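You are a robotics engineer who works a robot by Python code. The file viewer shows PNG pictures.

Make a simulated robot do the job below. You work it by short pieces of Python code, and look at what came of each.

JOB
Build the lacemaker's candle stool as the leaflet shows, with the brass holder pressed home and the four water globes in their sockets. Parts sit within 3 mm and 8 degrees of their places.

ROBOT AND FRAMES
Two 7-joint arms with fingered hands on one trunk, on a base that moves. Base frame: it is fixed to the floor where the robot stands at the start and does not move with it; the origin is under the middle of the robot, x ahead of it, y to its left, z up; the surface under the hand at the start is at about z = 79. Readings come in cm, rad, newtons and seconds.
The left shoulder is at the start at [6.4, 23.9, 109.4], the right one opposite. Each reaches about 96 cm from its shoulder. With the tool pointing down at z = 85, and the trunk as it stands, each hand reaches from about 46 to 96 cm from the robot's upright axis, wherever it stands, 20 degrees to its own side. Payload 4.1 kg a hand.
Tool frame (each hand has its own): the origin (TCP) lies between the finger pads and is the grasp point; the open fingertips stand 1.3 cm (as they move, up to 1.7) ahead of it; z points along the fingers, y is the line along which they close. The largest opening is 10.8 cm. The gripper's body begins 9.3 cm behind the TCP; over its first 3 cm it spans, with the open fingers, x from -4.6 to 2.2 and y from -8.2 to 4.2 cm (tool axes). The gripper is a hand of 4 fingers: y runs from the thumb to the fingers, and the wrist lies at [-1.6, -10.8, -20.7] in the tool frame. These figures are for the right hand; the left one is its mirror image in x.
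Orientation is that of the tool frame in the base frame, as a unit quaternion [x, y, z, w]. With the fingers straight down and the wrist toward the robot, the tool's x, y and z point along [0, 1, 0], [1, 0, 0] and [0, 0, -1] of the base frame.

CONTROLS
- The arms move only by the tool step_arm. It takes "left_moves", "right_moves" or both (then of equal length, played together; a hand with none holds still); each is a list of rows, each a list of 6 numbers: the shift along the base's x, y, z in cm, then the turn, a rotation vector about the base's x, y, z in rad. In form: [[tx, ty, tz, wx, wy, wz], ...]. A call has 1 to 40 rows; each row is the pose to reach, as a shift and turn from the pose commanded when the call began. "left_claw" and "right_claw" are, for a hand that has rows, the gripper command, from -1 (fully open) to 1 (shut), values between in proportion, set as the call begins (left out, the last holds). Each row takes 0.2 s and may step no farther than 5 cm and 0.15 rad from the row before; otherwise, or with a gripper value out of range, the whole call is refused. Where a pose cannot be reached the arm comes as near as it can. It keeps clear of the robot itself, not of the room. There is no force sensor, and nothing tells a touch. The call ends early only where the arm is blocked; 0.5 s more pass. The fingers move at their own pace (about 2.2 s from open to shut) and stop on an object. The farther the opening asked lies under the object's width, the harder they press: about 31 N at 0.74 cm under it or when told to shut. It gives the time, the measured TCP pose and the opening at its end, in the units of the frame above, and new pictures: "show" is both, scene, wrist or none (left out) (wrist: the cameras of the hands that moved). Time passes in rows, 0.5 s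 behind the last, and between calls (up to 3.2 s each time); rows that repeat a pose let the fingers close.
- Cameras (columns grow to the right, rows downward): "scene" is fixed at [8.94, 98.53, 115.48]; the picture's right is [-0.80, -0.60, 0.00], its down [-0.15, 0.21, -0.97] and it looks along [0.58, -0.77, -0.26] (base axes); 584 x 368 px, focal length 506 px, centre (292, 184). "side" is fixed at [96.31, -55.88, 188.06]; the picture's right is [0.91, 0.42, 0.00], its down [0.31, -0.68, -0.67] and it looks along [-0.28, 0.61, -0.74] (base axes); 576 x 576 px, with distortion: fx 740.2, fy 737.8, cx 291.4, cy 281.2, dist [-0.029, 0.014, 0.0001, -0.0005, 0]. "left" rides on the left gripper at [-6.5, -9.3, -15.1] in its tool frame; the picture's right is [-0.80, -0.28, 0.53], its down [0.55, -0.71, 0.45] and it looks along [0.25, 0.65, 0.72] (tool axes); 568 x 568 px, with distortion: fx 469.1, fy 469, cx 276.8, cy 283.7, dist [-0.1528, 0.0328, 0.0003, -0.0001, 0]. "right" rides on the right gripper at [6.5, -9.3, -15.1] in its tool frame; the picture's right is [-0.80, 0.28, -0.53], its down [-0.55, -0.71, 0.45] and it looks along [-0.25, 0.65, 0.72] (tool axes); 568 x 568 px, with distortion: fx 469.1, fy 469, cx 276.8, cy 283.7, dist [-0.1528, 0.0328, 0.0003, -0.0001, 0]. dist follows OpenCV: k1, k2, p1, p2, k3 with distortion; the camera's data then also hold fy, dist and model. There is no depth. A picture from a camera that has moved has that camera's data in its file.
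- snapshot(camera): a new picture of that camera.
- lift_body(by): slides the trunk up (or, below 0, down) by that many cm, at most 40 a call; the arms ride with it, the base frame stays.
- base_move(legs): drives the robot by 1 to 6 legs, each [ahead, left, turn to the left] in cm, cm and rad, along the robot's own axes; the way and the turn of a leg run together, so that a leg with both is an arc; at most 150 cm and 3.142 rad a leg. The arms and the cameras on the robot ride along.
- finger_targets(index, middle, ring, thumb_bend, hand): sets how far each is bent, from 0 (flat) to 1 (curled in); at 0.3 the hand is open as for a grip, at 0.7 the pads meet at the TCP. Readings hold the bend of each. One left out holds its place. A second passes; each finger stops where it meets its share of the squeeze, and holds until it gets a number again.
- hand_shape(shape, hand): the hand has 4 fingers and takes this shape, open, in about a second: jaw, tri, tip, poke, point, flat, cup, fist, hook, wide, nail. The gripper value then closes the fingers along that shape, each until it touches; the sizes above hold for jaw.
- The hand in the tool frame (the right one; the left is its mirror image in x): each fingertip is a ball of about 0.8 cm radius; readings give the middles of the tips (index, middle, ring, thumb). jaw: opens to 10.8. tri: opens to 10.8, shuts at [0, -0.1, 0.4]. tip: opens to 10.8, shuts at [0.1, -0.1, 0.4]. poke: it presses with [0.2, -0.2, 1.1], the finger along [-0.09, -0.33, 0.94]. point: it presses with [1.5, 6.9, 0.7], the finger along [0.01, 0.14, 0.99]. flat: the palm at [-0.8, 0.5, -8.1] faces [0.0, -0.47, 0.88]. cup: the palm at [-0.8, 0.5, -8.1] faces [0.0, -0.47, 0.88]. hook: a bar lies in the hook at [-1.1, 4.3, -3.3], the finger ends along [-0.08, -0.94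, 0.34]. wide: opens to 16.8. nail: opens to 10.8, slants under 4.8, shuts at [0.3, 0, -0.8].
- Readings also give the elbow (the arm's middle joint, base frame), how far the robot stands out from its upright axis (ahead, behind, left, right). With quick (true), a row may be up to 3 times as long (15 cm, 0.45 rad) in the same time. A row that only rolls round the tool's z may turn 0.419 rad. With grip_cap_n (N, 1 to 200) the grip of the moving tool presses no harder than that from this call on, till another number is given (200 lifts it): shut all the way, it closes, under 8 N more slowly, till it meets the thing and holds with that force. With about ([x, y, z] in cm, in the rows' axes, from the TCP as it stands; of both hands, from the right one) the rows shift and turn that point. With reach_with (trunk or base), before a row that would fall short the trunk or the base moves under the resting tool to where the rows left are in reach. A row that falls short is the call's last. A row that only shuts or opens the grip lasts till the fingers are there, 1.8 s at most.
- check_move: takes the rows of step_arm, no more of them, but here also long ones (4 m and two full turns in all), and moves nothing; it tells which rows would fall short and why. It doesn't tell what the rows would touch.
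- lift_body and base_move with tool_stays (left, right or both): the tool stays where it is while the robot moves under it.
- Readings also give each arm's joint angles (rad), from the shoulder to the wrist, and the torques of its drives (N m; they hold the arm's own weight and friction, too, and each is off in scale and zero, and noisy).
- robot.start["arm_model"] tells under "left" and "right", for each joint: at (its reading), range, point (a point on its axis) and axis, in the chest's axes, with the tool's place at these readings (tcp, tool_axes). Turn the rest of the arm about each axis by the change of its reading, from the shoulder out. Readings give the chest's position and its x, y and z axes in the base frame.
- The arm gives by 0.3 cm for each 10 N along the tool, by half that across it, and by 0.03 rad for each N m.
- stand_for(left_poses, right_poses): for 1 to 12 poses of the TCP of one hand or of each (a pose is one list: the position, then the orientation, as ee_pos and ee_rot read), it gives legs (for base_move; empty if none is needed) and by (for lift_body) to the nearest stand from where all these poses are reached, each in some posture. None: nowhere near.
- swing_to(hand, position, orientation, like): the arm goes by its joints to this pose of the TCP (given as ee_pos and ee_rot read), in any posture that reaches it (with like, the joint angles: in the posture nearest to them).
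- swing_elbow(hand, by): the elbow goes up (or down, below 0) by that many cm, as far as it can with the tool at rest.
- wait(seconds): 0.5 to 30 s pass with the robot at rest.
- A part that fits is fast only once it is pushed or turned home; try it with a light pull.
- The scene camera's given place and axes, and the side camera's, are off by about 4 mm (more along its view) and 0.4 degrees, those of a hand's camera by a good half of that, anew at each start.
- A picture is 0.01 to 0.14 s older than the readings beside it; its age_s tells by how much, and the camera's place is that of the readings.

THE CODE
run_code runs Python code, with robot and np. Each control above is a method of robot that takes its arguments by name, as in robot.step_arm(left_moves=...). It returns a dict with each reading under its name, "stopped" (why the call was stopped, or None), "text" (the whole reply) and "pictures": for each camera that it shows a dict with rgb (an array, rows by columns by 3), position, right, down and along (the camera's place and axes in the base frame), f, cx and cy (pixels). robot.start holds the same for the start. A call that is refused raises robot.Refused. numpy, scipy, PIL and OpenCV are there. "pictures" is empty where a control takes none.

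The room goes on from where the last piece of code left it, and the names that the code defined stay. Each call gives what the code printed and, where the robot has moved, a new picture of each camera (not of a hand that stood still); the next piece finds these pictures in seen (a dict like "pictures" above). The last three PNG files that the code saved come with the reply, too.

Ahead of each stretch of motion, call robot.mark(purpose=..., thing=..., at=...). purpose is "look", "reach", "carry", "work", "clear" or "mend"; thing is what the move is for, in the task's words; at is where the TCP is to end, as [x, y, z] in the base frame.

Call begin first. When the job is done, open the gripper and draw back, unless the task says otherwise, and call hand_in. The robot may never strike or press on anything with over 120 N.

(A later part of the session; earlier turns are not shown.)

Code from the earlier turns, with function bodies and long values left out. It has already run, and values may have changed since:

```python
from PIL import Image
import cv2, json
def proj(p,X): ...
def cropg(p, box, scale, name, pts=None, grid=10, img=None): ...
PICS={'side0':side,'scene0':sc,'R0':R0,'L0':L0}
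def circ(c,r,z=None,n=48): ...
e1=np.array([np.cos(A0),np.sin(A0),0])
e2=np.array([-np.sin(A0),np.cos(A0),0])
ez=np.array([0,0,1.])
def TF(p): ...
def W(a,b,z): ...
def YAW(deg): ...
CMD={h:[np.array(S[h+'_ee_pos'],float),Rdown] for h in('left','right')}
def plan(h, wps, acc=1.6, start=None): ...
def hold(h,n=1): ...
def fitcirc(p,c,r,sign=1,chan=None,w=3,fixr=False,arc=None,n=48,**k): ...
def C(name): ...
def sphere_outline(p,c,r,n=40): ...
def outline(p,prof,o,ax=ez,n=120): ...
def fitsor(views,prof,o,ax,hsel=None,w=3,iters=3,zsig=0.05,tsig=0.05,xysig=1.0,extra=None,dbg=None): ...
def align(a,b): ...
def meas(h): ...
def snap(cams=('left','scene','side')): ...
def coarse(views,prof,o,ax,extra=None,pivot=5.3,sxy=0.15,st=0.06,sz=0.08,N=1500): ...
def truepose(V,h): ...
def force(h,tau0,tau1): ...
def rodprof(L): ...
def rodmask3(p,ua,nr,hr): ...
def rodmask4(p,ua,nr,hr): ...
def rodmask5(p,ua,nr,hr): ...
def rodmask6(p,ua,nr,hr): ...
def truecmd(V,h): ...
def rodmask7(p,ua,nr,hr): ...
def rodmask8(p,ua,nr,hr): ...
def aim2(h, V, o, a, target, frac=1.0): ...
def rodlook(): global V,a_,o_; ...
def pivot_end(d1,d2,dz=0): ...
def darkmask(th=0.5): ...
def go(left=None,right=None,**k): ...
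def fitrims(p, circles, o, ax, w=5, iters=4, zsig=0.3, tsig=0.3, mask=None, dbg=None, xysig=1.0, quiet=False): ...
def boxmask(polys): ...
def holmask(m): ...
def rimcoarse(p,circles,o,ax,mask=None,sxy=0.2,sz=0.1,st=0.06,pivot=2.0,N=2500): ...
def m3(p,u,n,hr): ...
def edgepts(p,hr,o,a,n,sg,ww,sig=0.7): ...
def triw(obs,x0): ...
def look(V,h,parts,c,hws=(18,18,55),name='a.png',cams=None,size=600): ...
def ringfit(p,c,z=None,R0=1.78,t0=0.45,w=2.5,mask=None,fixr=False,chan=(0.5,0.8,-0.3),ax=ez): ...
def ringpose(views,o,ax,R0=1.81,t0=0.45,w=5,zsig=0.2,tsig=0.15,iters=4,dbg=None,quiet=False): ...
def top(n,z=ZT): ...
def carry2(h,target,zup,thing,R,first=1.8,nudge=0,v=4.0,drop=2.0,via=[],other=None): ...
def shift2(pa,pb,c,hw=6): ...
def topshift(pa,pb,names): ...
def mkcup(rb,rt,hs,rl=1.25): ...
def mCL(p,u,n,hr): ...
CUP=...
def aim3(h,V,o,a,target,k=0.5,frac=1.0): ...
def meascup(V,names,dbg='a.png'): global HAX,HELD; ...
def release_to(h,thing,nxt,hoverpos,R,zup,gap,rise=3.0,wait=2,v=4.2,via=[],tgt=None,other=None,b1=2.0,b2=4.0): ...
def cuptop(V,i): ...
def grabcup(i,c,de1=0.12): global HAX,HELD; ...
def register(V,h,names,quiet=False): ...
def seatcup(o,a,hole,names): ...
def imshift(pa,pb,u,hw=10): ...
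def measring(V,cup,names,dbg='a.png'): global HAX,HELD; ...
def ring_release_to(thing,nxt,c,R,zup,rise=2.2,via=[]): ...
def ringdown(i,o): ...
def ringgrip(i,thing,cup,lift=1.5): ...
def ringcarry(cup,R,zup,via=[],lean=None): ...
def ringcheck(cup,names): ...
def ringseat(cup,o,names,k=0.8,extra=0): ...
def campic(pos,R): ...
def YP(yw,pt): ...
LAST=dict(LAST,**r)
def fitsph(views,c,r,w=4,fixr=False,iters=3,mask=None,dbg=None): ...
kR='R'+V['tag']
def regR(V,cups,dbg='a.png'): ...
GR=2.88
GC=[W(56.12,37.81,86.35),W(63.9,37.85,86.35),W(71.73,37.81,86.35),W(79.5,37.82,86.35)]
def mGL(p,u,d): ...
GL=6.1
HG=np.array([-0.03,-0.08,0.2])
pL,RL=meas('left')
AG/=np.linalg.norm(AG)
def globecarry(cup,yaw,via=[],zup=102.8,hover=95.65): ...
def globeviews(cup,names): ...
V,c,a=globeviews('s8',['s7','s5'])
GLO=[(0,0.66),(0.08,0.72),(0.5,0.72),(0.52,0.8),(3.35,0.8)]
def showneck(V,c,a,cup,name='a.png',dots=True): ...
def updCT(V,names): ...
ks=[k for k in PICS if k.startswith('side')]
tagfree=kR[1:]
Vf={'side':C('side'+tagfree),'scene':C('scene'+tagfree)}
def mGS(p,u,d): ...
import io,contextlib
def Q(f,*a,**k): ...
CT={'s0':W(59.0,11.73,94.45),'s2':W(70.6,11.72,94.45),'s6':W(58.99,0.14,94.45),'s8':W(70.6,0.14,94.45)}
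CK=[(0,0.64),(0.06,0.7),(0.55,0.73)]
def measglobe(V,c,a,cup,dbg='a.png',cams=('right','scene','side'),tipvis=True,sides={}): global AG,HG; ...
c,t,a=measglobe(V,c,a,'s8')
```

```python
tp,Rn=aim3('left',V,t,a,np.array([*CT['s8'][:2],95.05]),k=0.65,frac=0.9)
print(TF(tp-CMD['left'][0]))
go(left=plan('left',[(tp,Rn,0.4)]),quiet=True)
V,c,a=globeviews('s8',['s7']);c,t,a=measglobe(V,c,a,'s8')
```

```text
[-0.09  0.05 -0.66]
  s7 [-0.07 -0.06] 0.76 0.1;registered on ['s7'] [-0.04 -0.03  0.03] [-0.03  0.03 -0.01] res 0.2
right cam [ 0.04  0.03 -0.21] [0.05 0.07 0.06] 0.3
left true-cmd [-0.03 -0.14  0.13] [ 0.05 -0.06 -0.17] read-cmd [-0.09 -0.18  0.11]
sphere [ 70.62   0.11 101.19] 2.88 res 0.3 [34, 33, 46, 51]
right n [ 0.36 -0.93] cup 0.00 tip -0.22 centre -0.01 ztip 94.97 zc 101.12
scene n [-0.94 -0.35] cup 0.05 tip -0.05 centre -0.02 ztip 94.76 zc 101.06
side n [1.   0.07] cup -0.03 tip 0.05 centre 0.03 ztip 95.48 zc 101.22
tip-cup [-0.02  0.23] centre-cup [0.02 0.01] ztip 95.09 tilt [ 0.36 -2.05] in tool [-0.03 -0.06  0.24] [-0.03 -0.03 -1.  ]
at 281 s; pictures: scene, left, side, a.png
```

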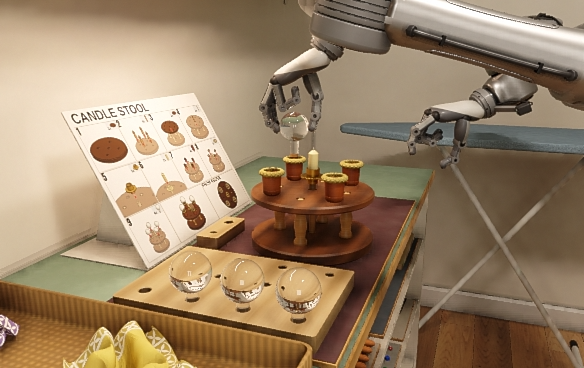

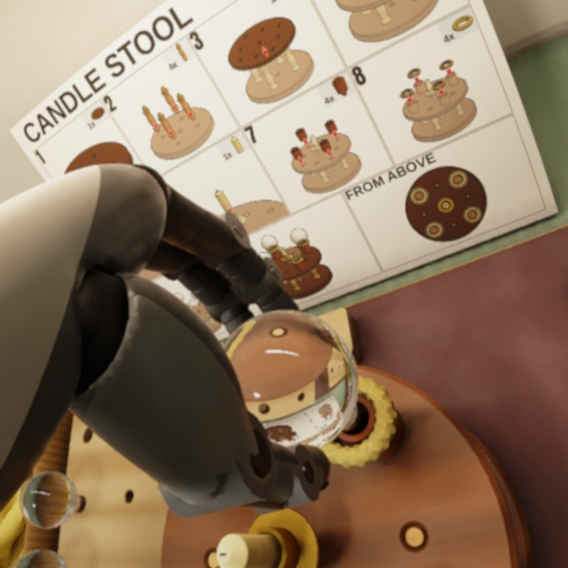

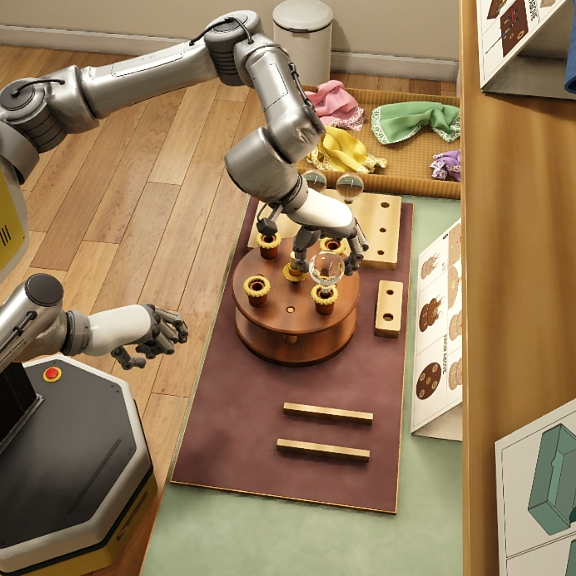

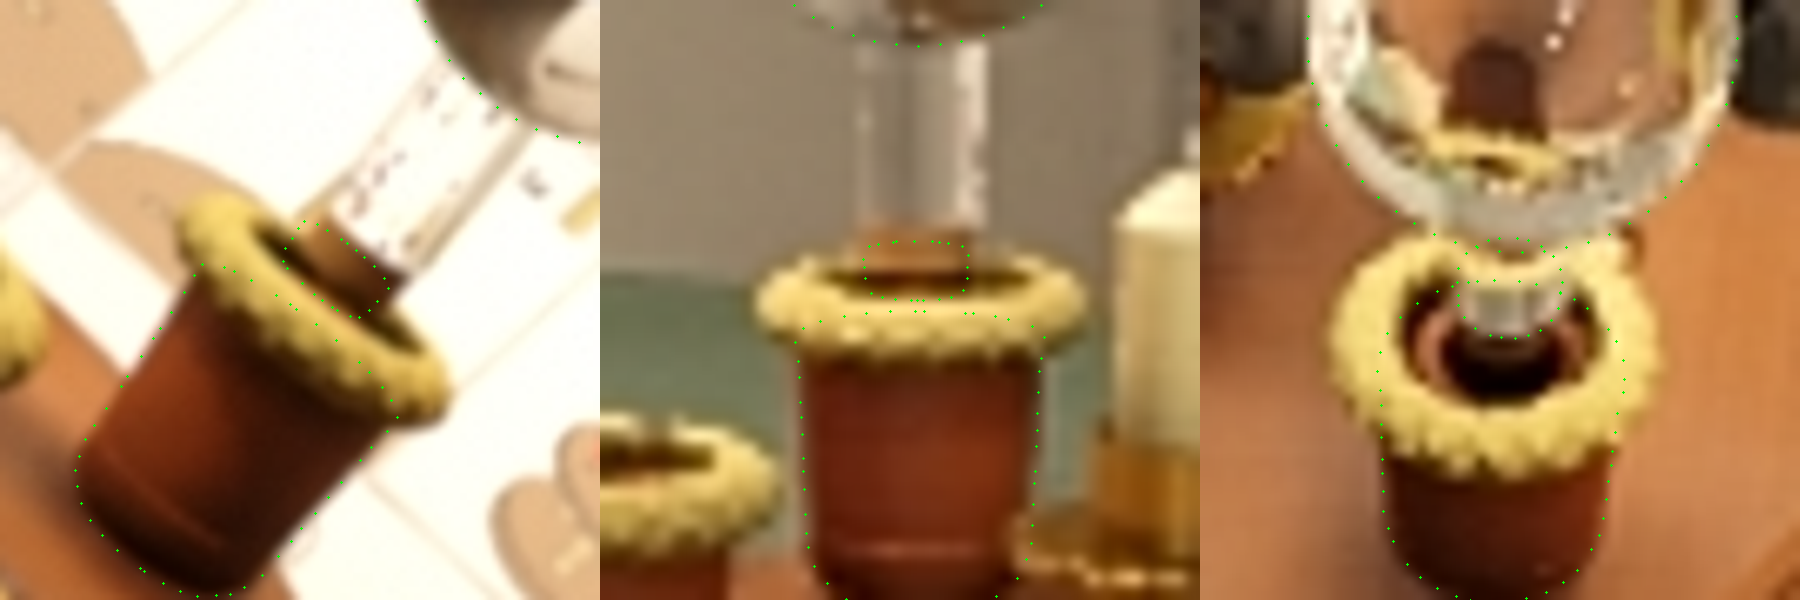

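```python
HG=np.array([-0.05,-0.06,0.15]);AG=CMD['left'][1].inv().apply(ez)
tauL=np.array(LAST['left_joint torques']);z0=c[2]
def globedown(dz,v,cup,names,d=0):
    go(left=plan('left',[(CMD['left'][0]+d-[0,0,dz],None,v)]))
    V,c,a=globeviews(cup,names);F=force('left',tauL,LAST['left_joint torques'])
    def mGS(p,u,d):
        if p is V['left']: return mGL(p,u,d)
        if p is V['right'] or p['f']<600: return (d[:,2]<0.3)&(d[:,2]>-2.0)
        return d[:,2]<0.5
    c2,_=fitsph([(V['right'],1),(V['scene'],1),(V['side'],1),(V['left'],.6)],c,GR,fixr=True,mask=mGS,w=5)
    print('force',F,'centre-cup',TF(c2-CT[cup]),'pred',TF(c-CT[cup]))
    showneck(V,c2+[0,0,1.5],a,cup,'b.png',False)
    return V,c2,F
V,c,F=globedown(1.4,0.4,'s8',['s7'])
```

```text
t 282.2 rows 4
left table [70.64  0.21 99.9 ] err [-0.06 -0.12  0.01] rot err deg [-0.01 -0.24 -0.13] gap 5.06
   tips [[-0.9, 3.27, 0.45], [0.91, 3.35, 0.49], [2.7, -0.54, -7.07], [0.34, -3.54, 0.35]] torq [25.1, 7.55, 9.85, -1.75, 0.04, -0.09, 0.0]
  s7 [-0.08 -0.04] 0.77 0.09;registered on ['s7'] [-0.03 -0.05  0.03] [-0.04  0.02 -0.  ] res 0.2
right cam [ 0.02  0.06 -0.21] [0.01 0.05 0.06] 0.35
left true-cmd [-0.01 -0.12  0.09] [-0.03  0.04 -0.09] read-cmd [-0.08 -0.15  0.07]
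sphere [70.62  0.11 99.78] 2.88 res 0.2 [26, 26, 51, 52]
force [ 0.05 -0.67 -0.72] centre-cup [ 0.02 -0.03  5.33] pred [0.04 0.01 5.38]
at 282 s; pictures: scene, left, side, b.png
```

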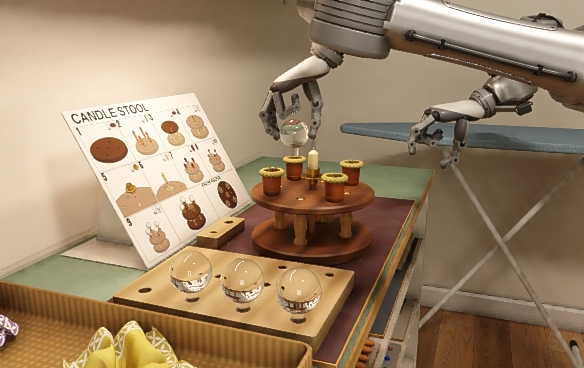

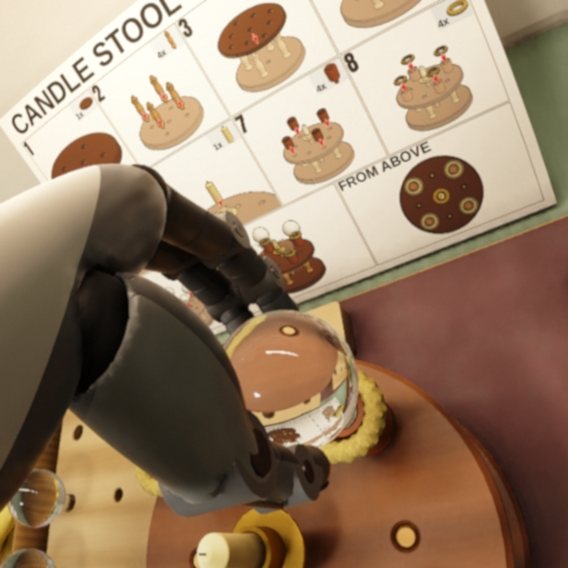

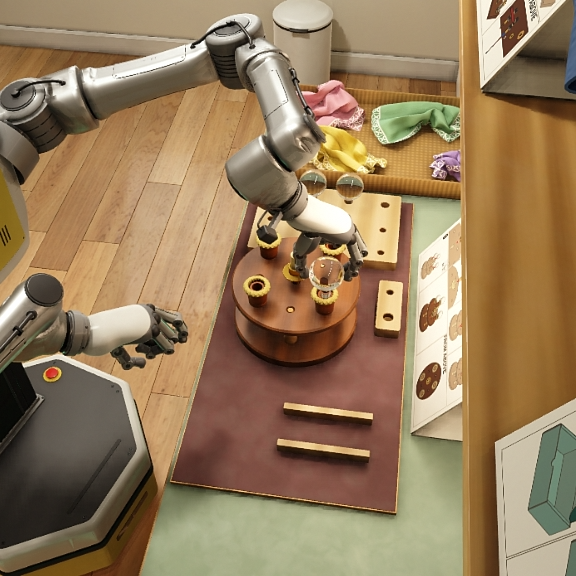

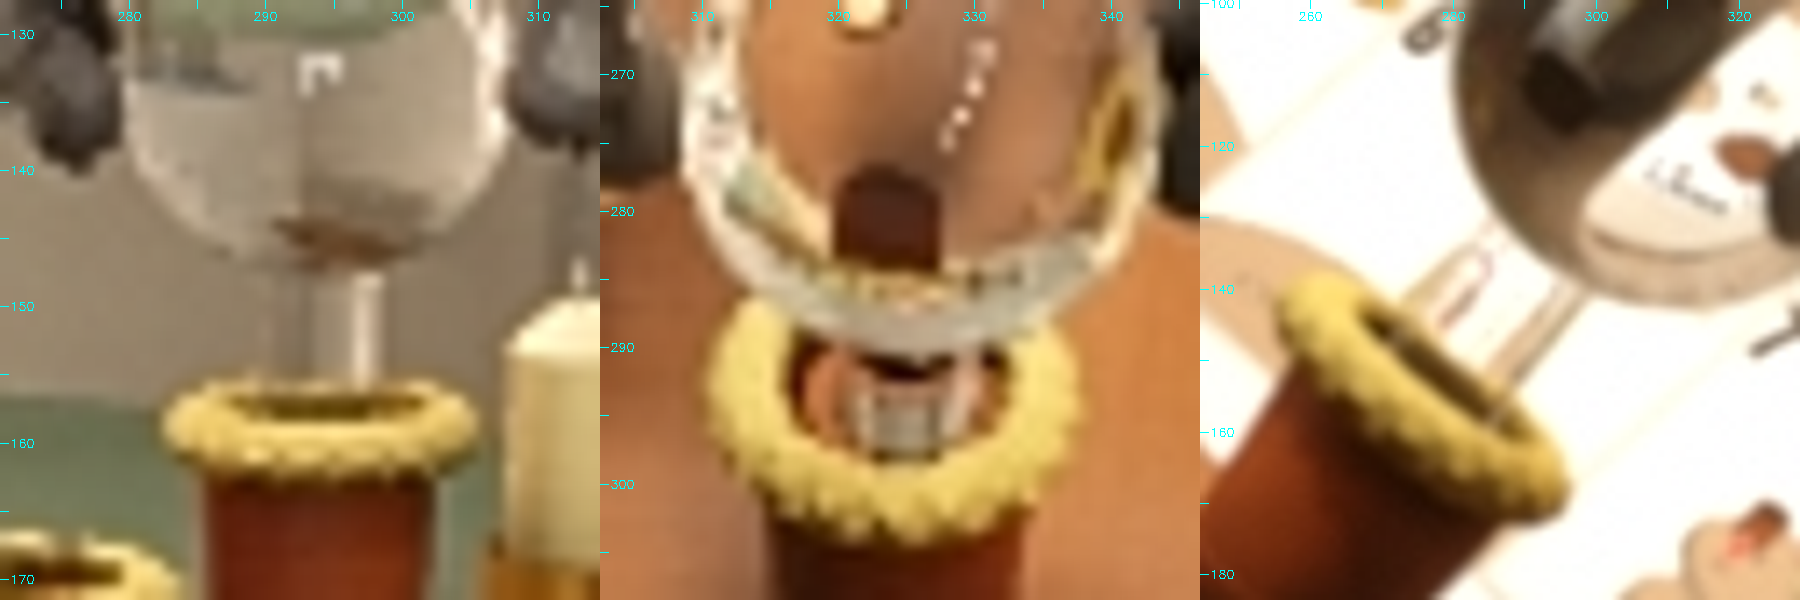

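```python
V,c,F=globedown(2.3,0.7,'s8',['s7'])
```

```text
t 283.5 rows 4
left table [70.7   0.21 97.7 ] err [ 0.   -0.13  0.11] rot err deg [-0.01 -0.24 -0.13] gap 5.06
   tips [[-0.9, 3.27, 0.45], [0.92, 3.28, 0.44], [2.7, -0.54, -7.07], [0.34, -3.54, 0.35]] torq [24.0, 7.22, 9.08, -1.87, 0.18, -0.09, -0.11]
  s7 [-0.06  0.01] 0.77 0.1;registered on ['s7'] [ 0.   -0.04  0.02] [-0.03  0.    0.01] res 0.2
right cam [ 0.03  0.02 -0.15] [0.   0.05 0.2 ] 0.3
left true-cmd [ 0.03 -0.16  0.24] [ 0.03 -0.13 -0.27] read-cmd [-0.02 -0.16  0.23]
sphere [70.72  0.13 97.58] 2.88 res 0.34 [26, 26, 46, 54]
force [ 0.52 -0.77 -2.76] centre-cup [ 0.12 -0.01  3.13] pred [ 0.08 -0.03  3.23]
at 283 s; pictures: scene, left, side, b.png
```

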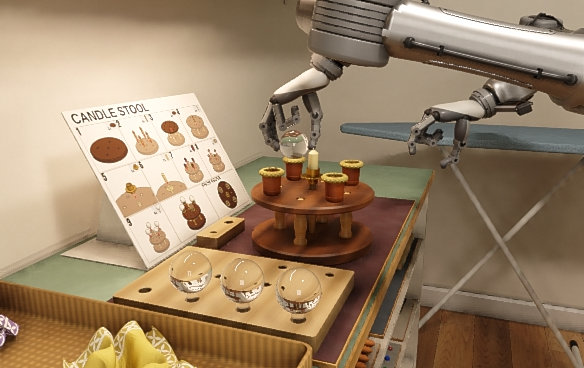

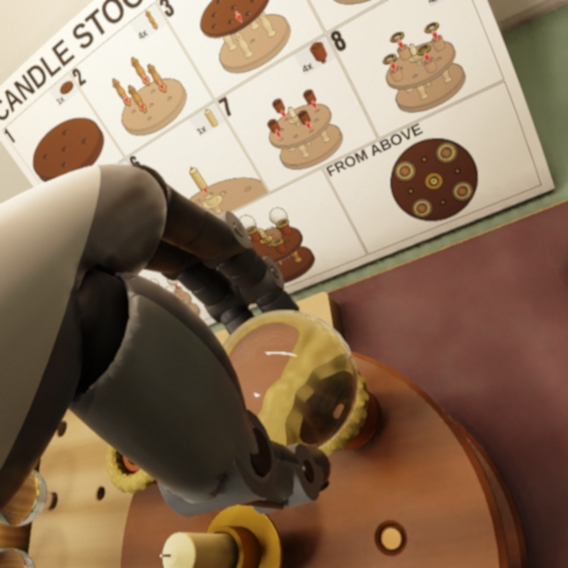

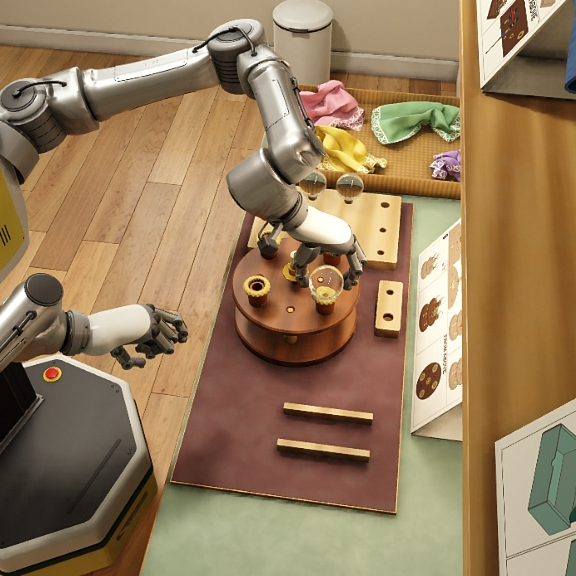

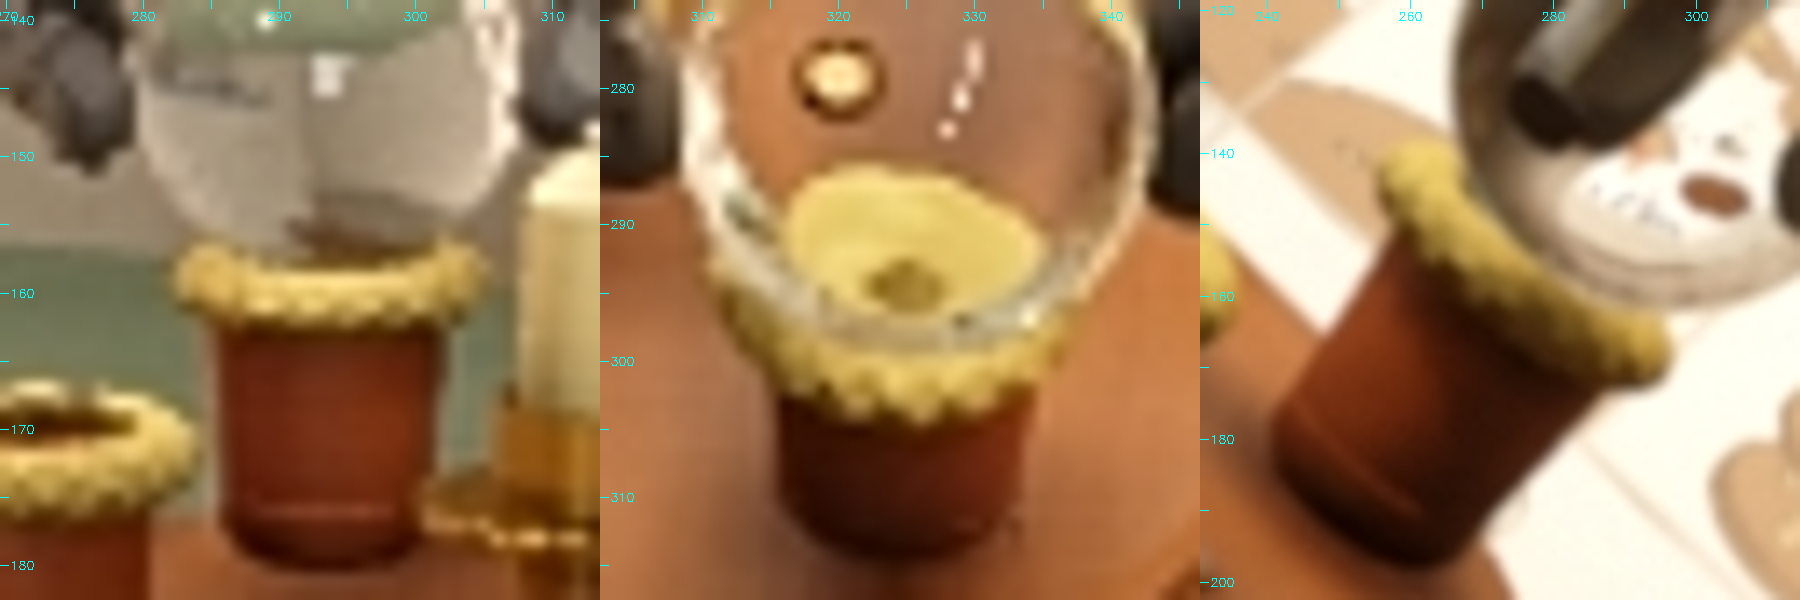

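```python
print(CMD['left'], meas('left') if True else '')
```

```text
[array([67.71, 20.34, 97.59]), Rotation.from_matrix(array([[-0.52,  0.85, -0.02],
                            [ 0.85,  0.52, -0.01],
                            [ 0.  , -0.02, -1.  ]]))] (array([67.74, 20.19, 97.83]), Rotation.from_matrix(array([[-0.52,  0.86, -0.02],
                            [ 0.86,  0.52, -0.01],
                            [ 0.  , -0.02, -1.  ]])))
at 283 s; pictures: none, as the robot has not moved
```

```python
V,c,a=globeviews('s8',['s1','s3','s5','s7'])
print(TF(c),TF(a))
showneck(V,c+[0,0,1.5],a,'s8','b.png',False)
Image.fromarray(np.hstack([cv2.resize(V[k]['rgb'],(576,576)) if k!='scene' else cv2.resize(V[k]['rgb'],(576,363)).tolist() and np.vstack([cv2.resize(V[k]['rgb'],(576,363)),np.zeros((213,576,3),np.uint8)]) for k in ['left','right','side']])).save('a.png')
```

```text
  s5 [-0.03 -0.11] 0.67 0.12;  s7 [-0.06  0.01] 0.77 0.09;registered on ['s5', 's7'] [-0.02 -0.04 -0.  ] [0.   0.06 0.05] res 2.0
right cam [ 0.01  0.07 -0.14] [-0.05  0.03  0.21] 0.3
left true-cmd [ 0.02 -0.14  0.27] [ 0.06 -0.15 -0.2 ] read-cmd [-0.02 -0.16  0.23]
[70.67  0.13 97.71] [-0. -0.  1.]
at 283 s; pictures: b.png, a.png
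```

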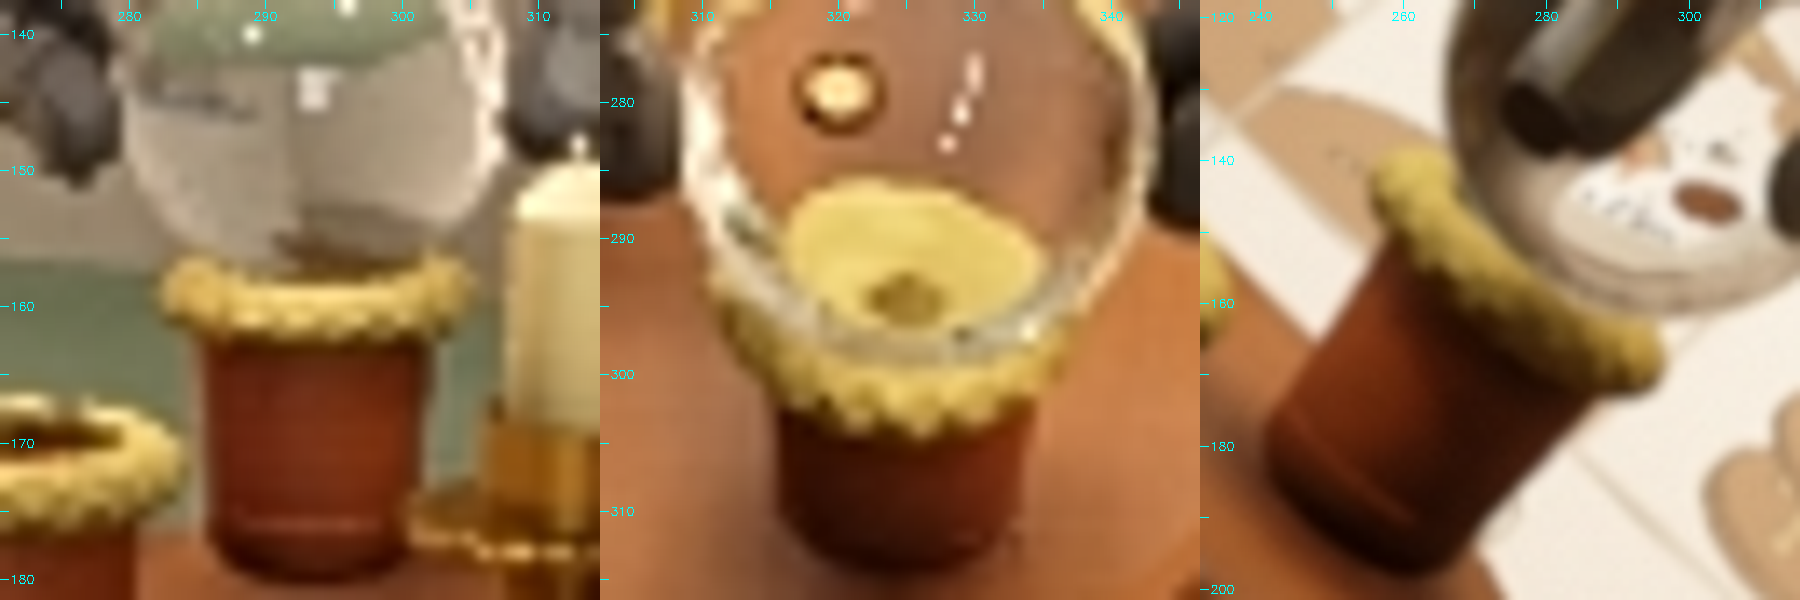

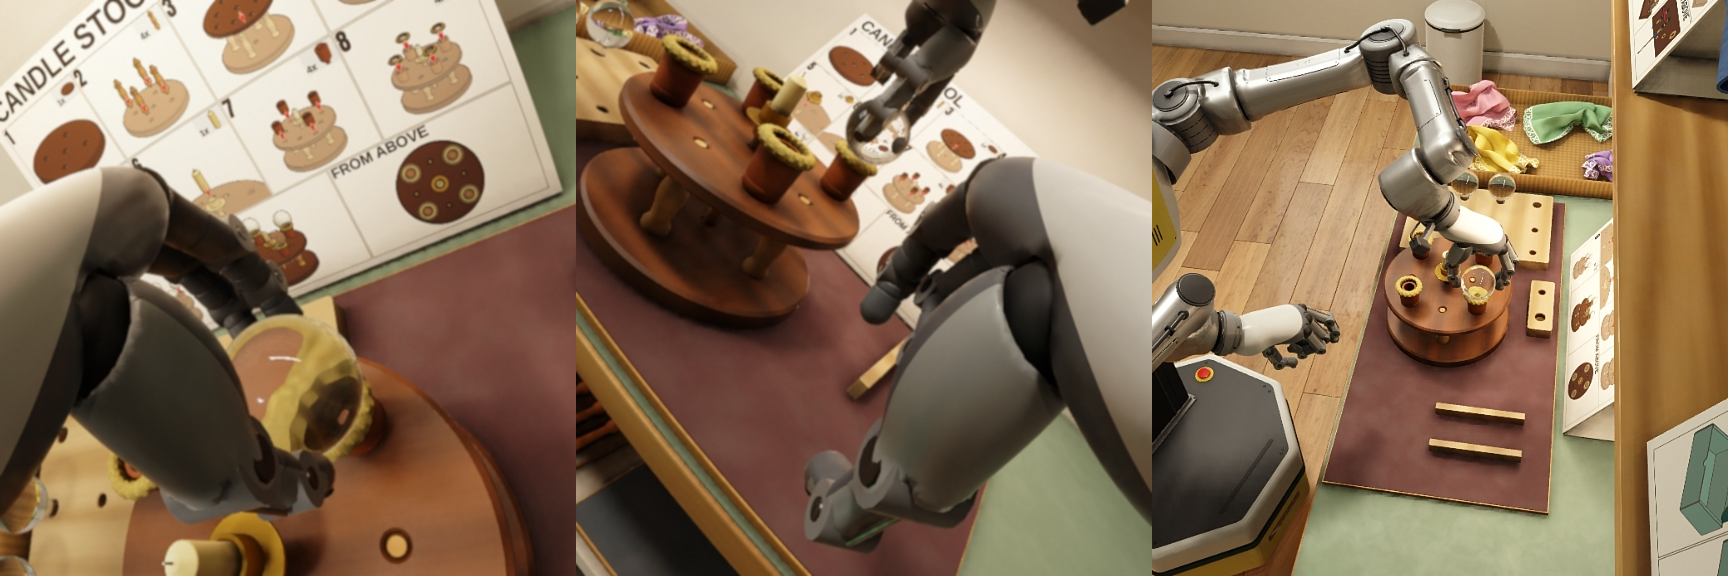

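```python
g=GC[2];tgt=g+[0,0,0.22]+0.12*e1+0.04*e2
hv=tgt.copy();hv[2]=93
print(TF(g),TF(tgt))
release_to('left','water globe','water globe',hv,YAW(40),103.0,7.0,rise=4.2,wait=2,tgt=tgt,b1=1.0,b2=6.0)
V=snap(['left','right','side','scene']);regR(V,['s0','s2','s6','s8'],dbg=None)
def mFree(p,u,d):
    if p['f']<600: return (d[:,2]>-2.0)
    return np.ones(len(u),bool)
c,_=fitsph([(V['right'],1),(V['scene'],1),(V['side'],1)],CT['s8']+[0,0,3.1],GR,fixr=True,mask=mFree,w=5)
print('placed centre-cup',TF(c-CT['s8']))
showneck(V,c+[0,0,2.5],ez,'s8','b.png',False)
c2,_=fitsph([(V['left'],1),(V['scene'],.5),(V['side'],.3)],g,GR,fixr=True,mask=mGL,w=5)
print('next',TF(c2),TF(c2-g))
```

```text
[71.73 37.81 86.35] [71.85 37.85 86.57]
right cam [ 0.08 -0.05 -0.13] [-0.04  0.25  0.  ] 0.29
sphere [70.62  0.17 97.58] 2.88 res 0.24 [58, 59, 75]
placed centre-cup [0.02 0.03 3.13]
sphere [71.75 37.71 86.44] 2.88 res 0.18 [72, 52, 72]
next [71.75 37.71 86.44] [ 0.02 -0.1   0.09]
at 289 s; pictures: scene, left, side, b.png
```

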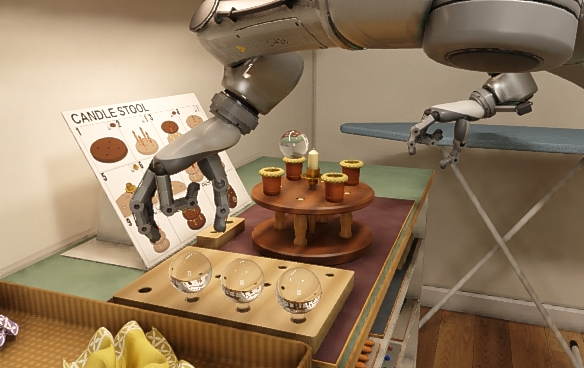

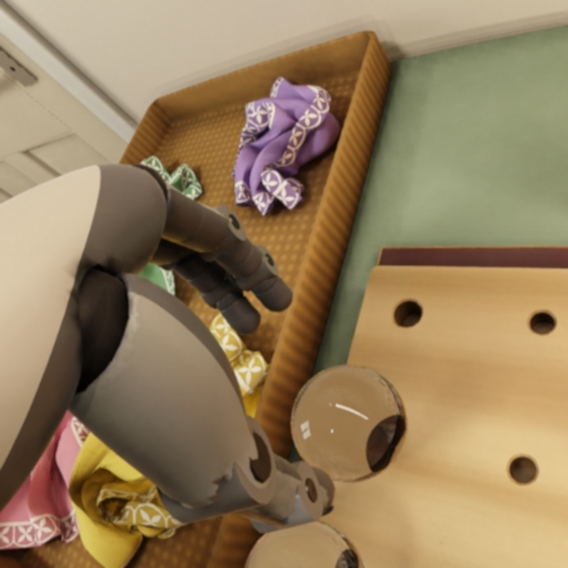

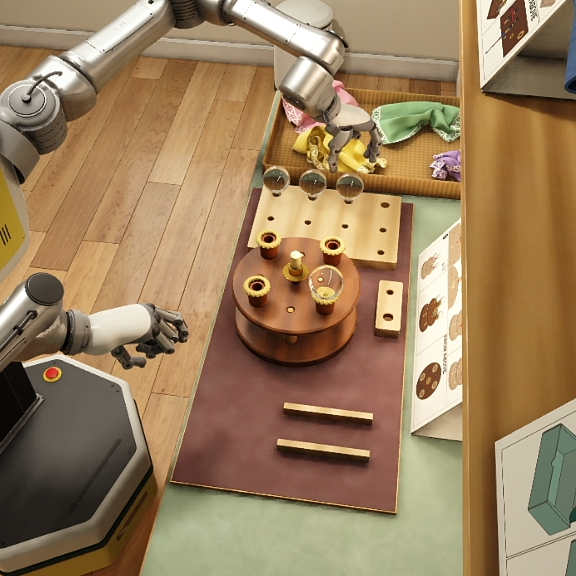

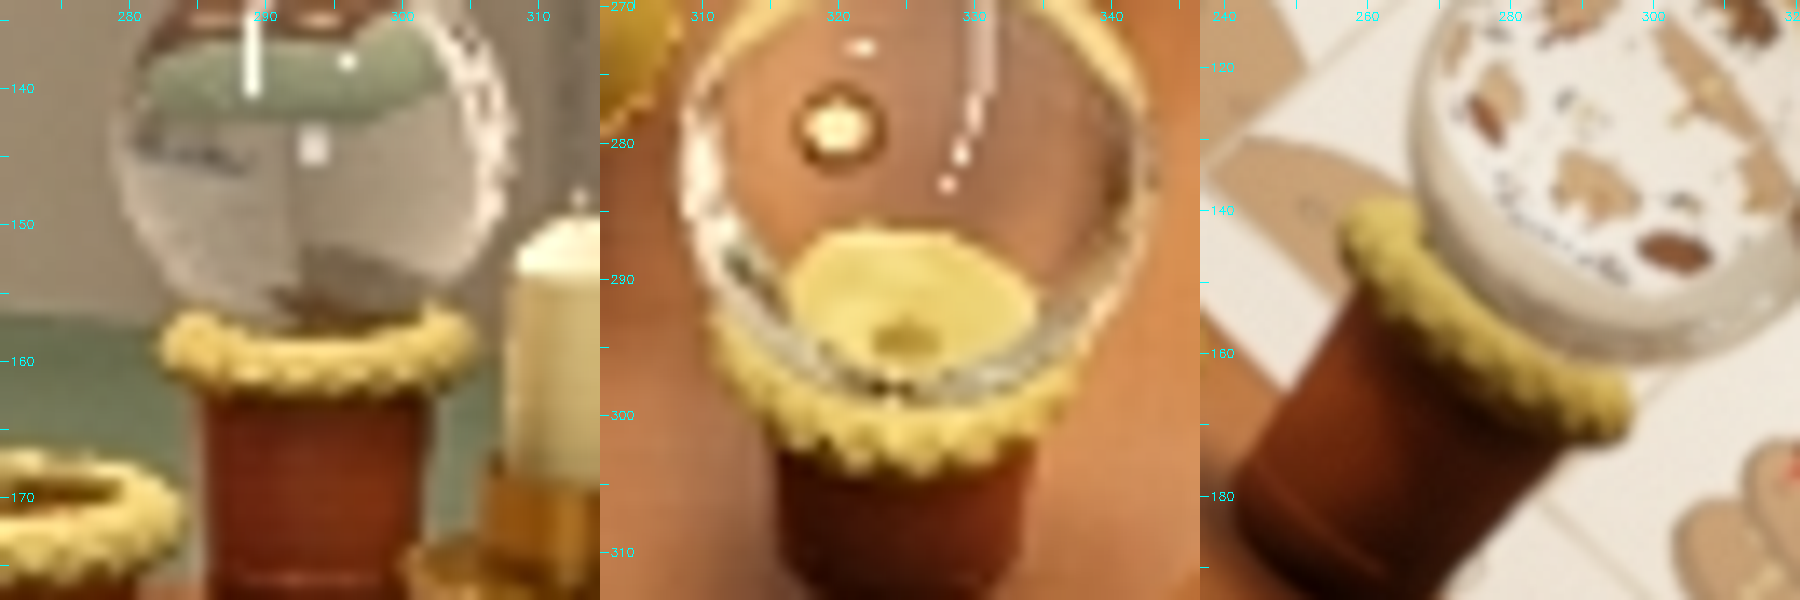

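```python
tgt=tgt+(c2-g)*[0.5,0.5,0]
go(left=plan('left',[(tgt,YAW(40),1.6)]))
V=snap(['left','side','scene'])
c2,_=fitsph([(V['left'],1),(V['scene'],.5),(V['side'],.3)],g,GR,fixr=True,mask=mGL,w=5)
pL,RL=truecmd(V,'left');print('in tool',RL.inv().apply(c2-pL))
```

```text
t 290.8 rows 5
left table [71.77 37.83 86.58] err [-0.09  0.03  0.01] rot err deg [-0.25  0.03 -0.53] gap 7.14
   tips [[-0.97, 4.29, 0.41], [0.93, 4.26, 0.52], [2.73, -0.79, -6.02], [0.54, -4.29, 0.27]] torq [16.3, 11.77, 9.34, -1.76, 0.1, -0.1, -0.03]
sphere [71.74 37.84 86.41] 2.88 res 0.18 [56, 52, 70]
left true-cmd [-0.06 -0.05  0.16] [-0.31  0.16 -0.43] read-cmd [-0.06 -0.05  0.16]
in tool [0.11 0.01 0.33]
at 291 s; pictures: scene, left, side
```

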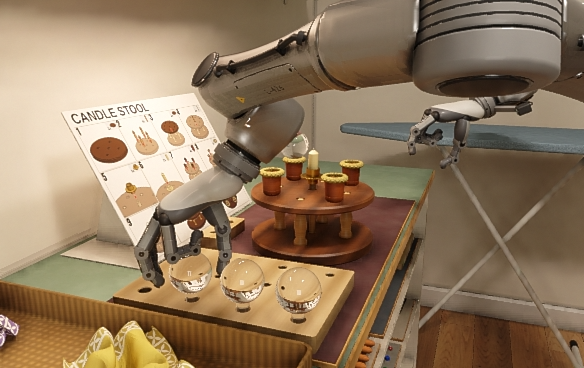

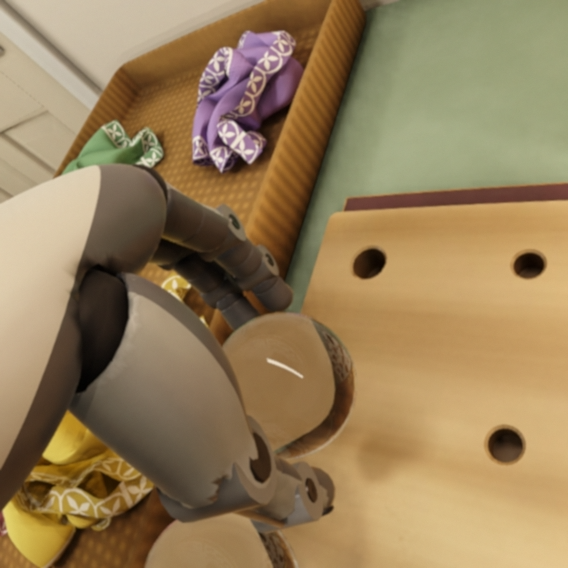

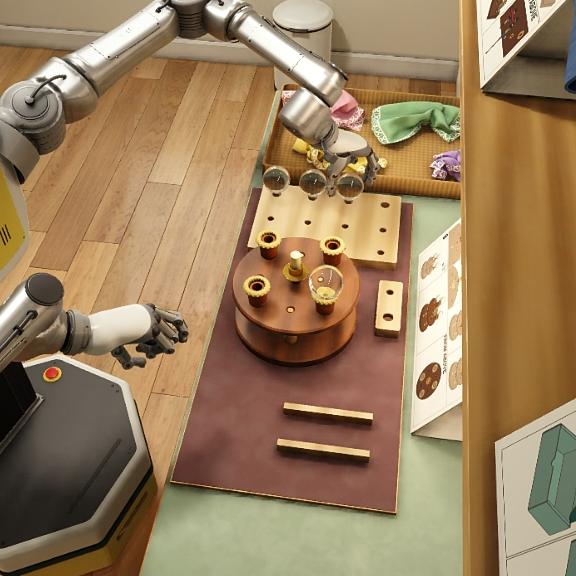

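```python
go(left=hold('left',1),lgap=0,cap=10)
robot.mark(purpose='carry',thing='water globe',at=[float(x) for x in CT['s2']+[0,0,3.2]])
go(left=plan('left',[(CMD['left'][0]+[0,0,3.0],None,0.9)]))
V=snap(['left','side','scene'])
c2,_=fitsph([(V['left'],1),(V['scene'],.5),(V['side'],.3)],g+[0,0,3],GR,fixr=True,mask=mGL,w=5)
pL,RL=truecmd(V,'left');print('in tool',RL.inv().apply(c2-pL))
u=proj(V['scene'],c2-[0,0,2])[0].astype(int)
cropg(V['scene'],(u[0]-45,u[1]-45,u[0]+45,u[1]+45),7,'a.png',outline(V['scene'],GLO,c2-GL*ez,ez,40))
```

```text
t 292.1 rows 1
left table [71.78 37.83 86.6 ] err [-0.08  0.03  0.03] rot err deg [-0.16 -0.03 -0.53] gap 5.18
   tips [[-0.87, 3.25, 0.4], [0.88, 3.19, 0.32], [2.69, -0.79, -6.21], [0.39, -3.77, 0.32]] torq [16.45, 11.43, 9.49, -1.67, 0.18, -0.15, -0.04]
t 293.4 rows 4
left table [71.84 37.9  89.57] err [-0.02  0.1   0.  ] rot err deg [-0.25  0.03 -0.53] gap 5.05
   tips [[-0.9, 3.17, 0.47], [0.9, 3.1, 0.36], [2.69, -0.4, -7.13], [0.39, -3.77, 0.32]] torq [16.75, 11.35, 9.93, -2.25, 0.11, -0.15, -0.03]
sphere [71.65 37.77 89.4 ] 2.88 res 0.17 [54, 48, 71]
left true-cmd [-0.05 -0.02  0.14] [-0.42  0.06 -0.45] read-cmd [-0.05 -0.02  0.14]
in tool [ 0.1  -0.13  0.31]
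at 293 s; pictures: scene, left, side, a.png
```

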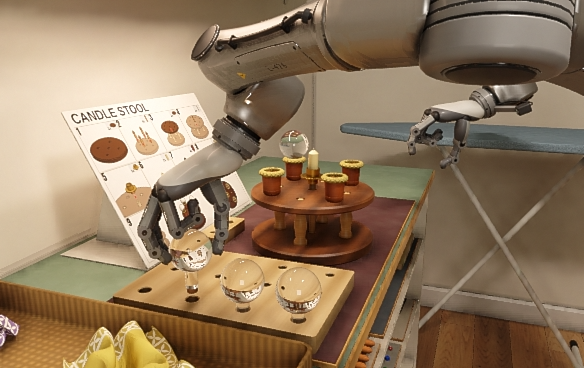

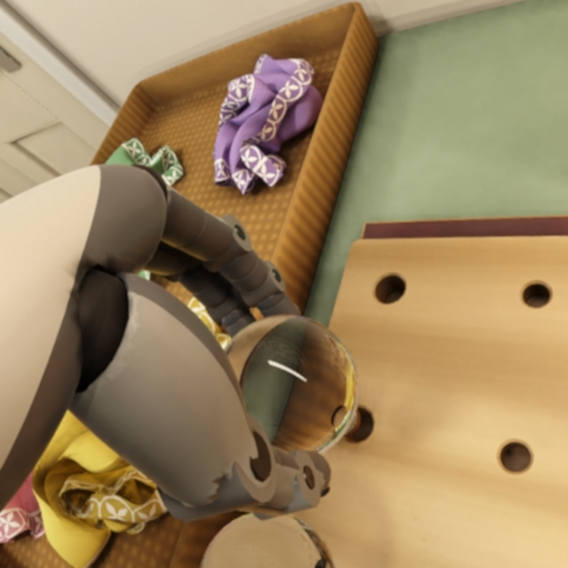

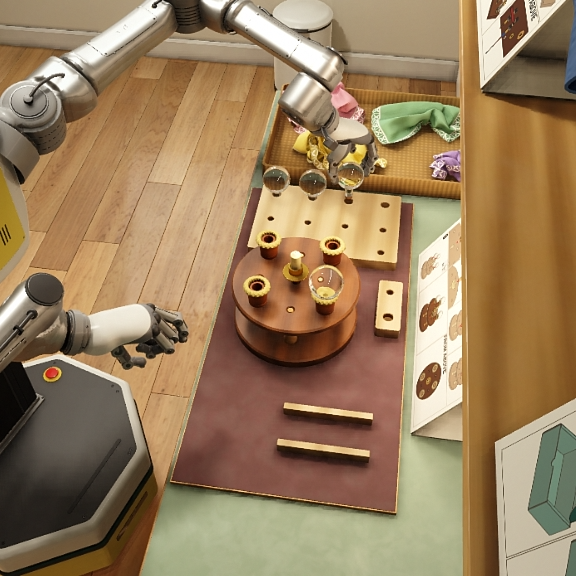

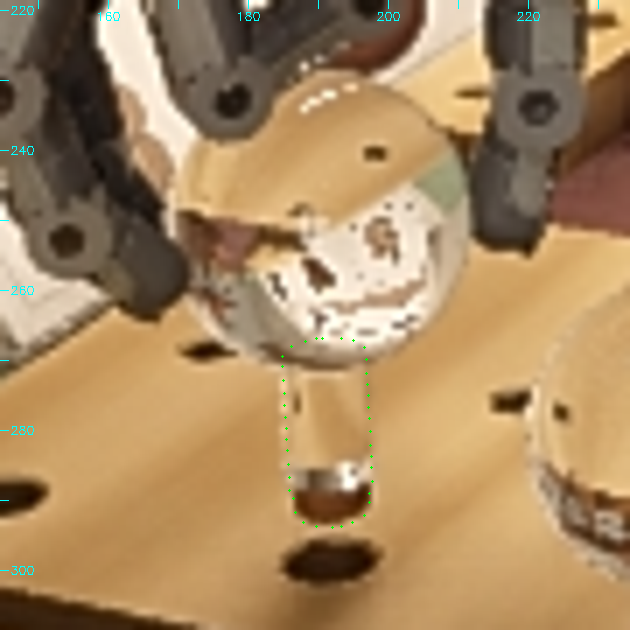

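```python
HG=np.array([0.03,-0.1,0.22]);AG=np.array([0.01,-0.02,-1]);AG/=np.linalg.norm(AG)
globecarry('s2',15,zup=102.8,hover=95.75)
V,c,a=globeviews('s2',['s1','s3','s5','s7'])
showneck(V,c,a,'s2','b.png',True)
print(TF(c),TF(a))
```

```text
t 296.7 rows 14
left table [ 70.68  11.82 102.14] err [-0.11  0.02  0.07] rot err deg [-0.08 -0.12 -0.27] gap 4.98
   tips [[-1.04, 3.08, 0.42], [0.9, 3.1, 0.36], [2.69, -0.4, -7.13], [0.39, -3.77, 0.32]] torq [21.92, 7.47, 10.16, -2.3, 0.21, -0.34, -0.05]
  s1 [-0.07 -0.18] 0.76 0.09;  s5 [-0.08 -0.18] 0.76 0.09;registered on ['s1', 's5'] [-0.13 -0.01  0.05] [-0.02  0.08 -0.02] res 0.3
right cam [ 0.09 -0.06 -0.12] [-0.02  0.26 -0.01] 0.31
left true-cmd [-0.02  0.01  0.02] [-0.03  0.   -0.25] read-cmd [-0.08 -0.13 -0.04]
[ 70.66  11.81 101.87] [0. 0. 1.]
at 297 s; pictures: scene, left, side, b.png
```

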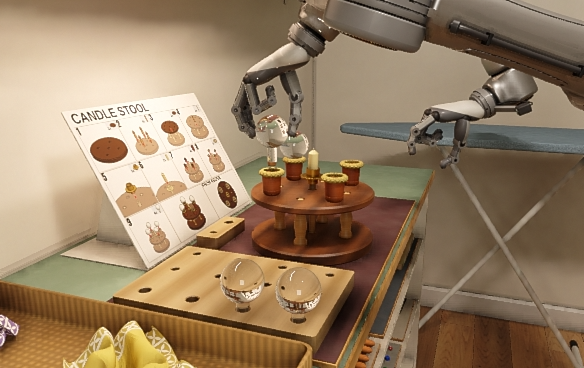

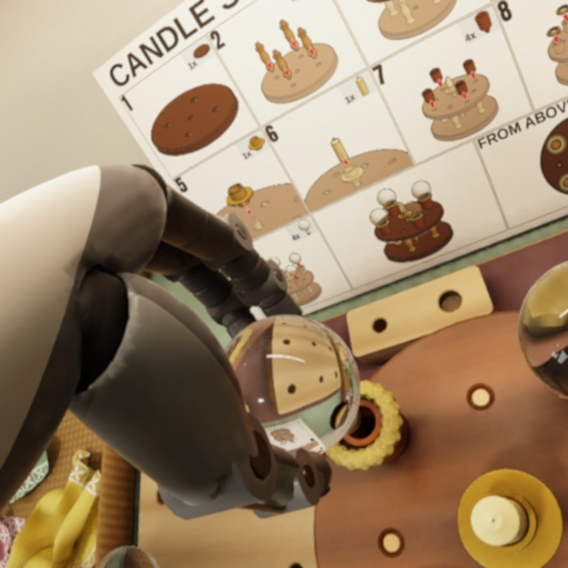

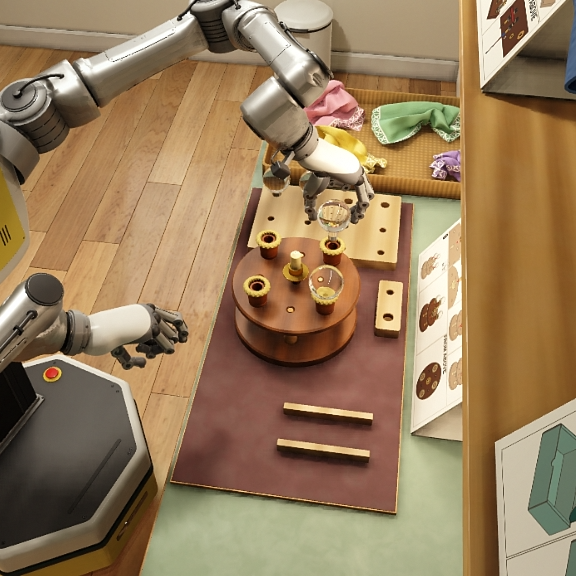

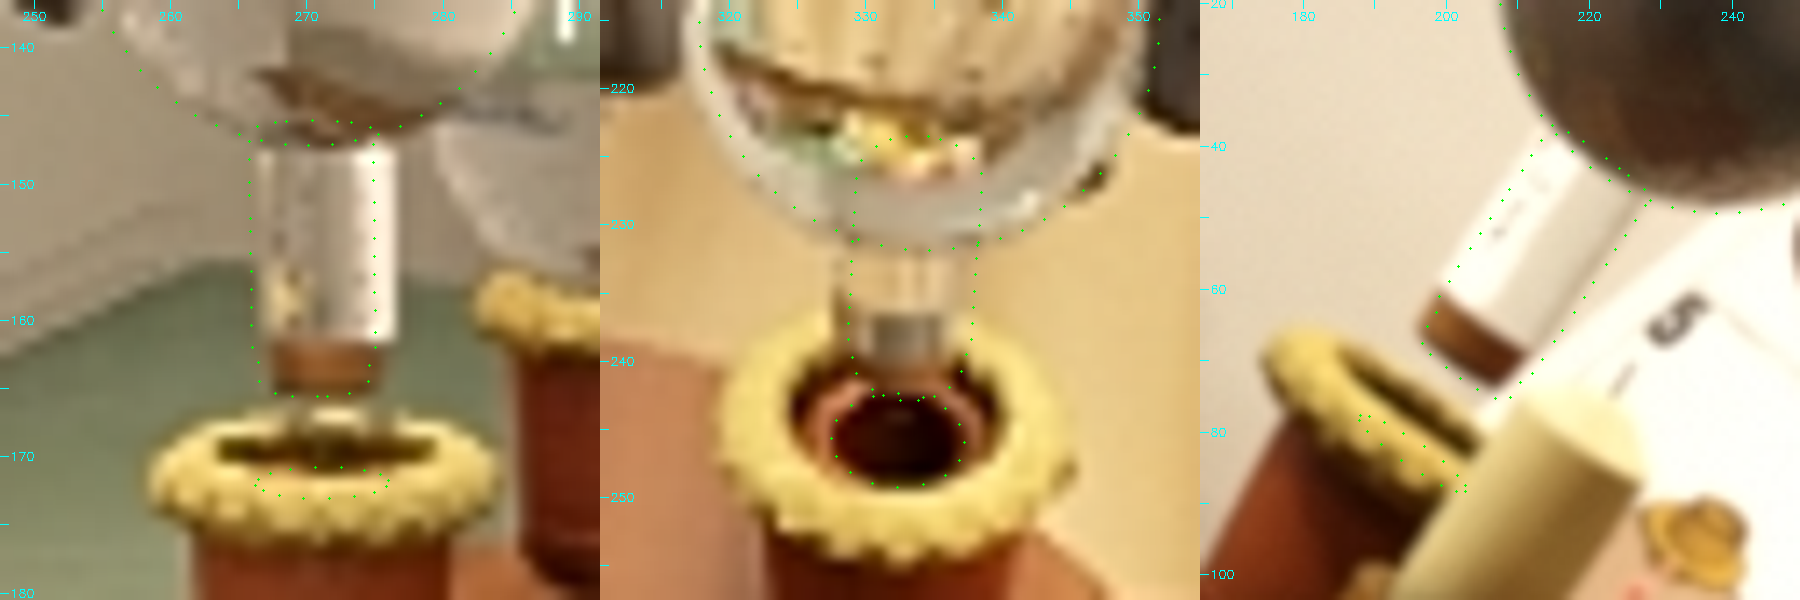

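```python
def sideR(p,u,n_,hr):
    # right cam: the candle hides the socket's right flank
    return u[:,0]<proj(p,CT['s2']-[0,0,2.0])[0][0]
c,t,a=measglobe(V,c,a,'s2')
```

```text
sphere [ 70.48  11.67 101.87] 2.88 res 0.24 [26, 32, 48, 52]
right n [ 0.56 -0.83] cup 0.00 tip -0.17 centre -0.09 ztip 95.86 zc 101.90
scene n [-0.92 -0.39] cup 0.02 tip 0.06 centre 0.12 ztip 95.61 zc 101.82
side n [1.   0.06] cup -0.02 tip -0.16 centre -0.05 ztip 95.85 zc 101.92
tip-cup [-0.13  0.12] centre-cup [-0.12  0.03] ztip 95.77 tilt [ 0.01 -0.88] in tool [ 0.01 -0.29  0.22] [-0.01 -0.02 -1.  ]
at 297 s; pictures: a.png
```

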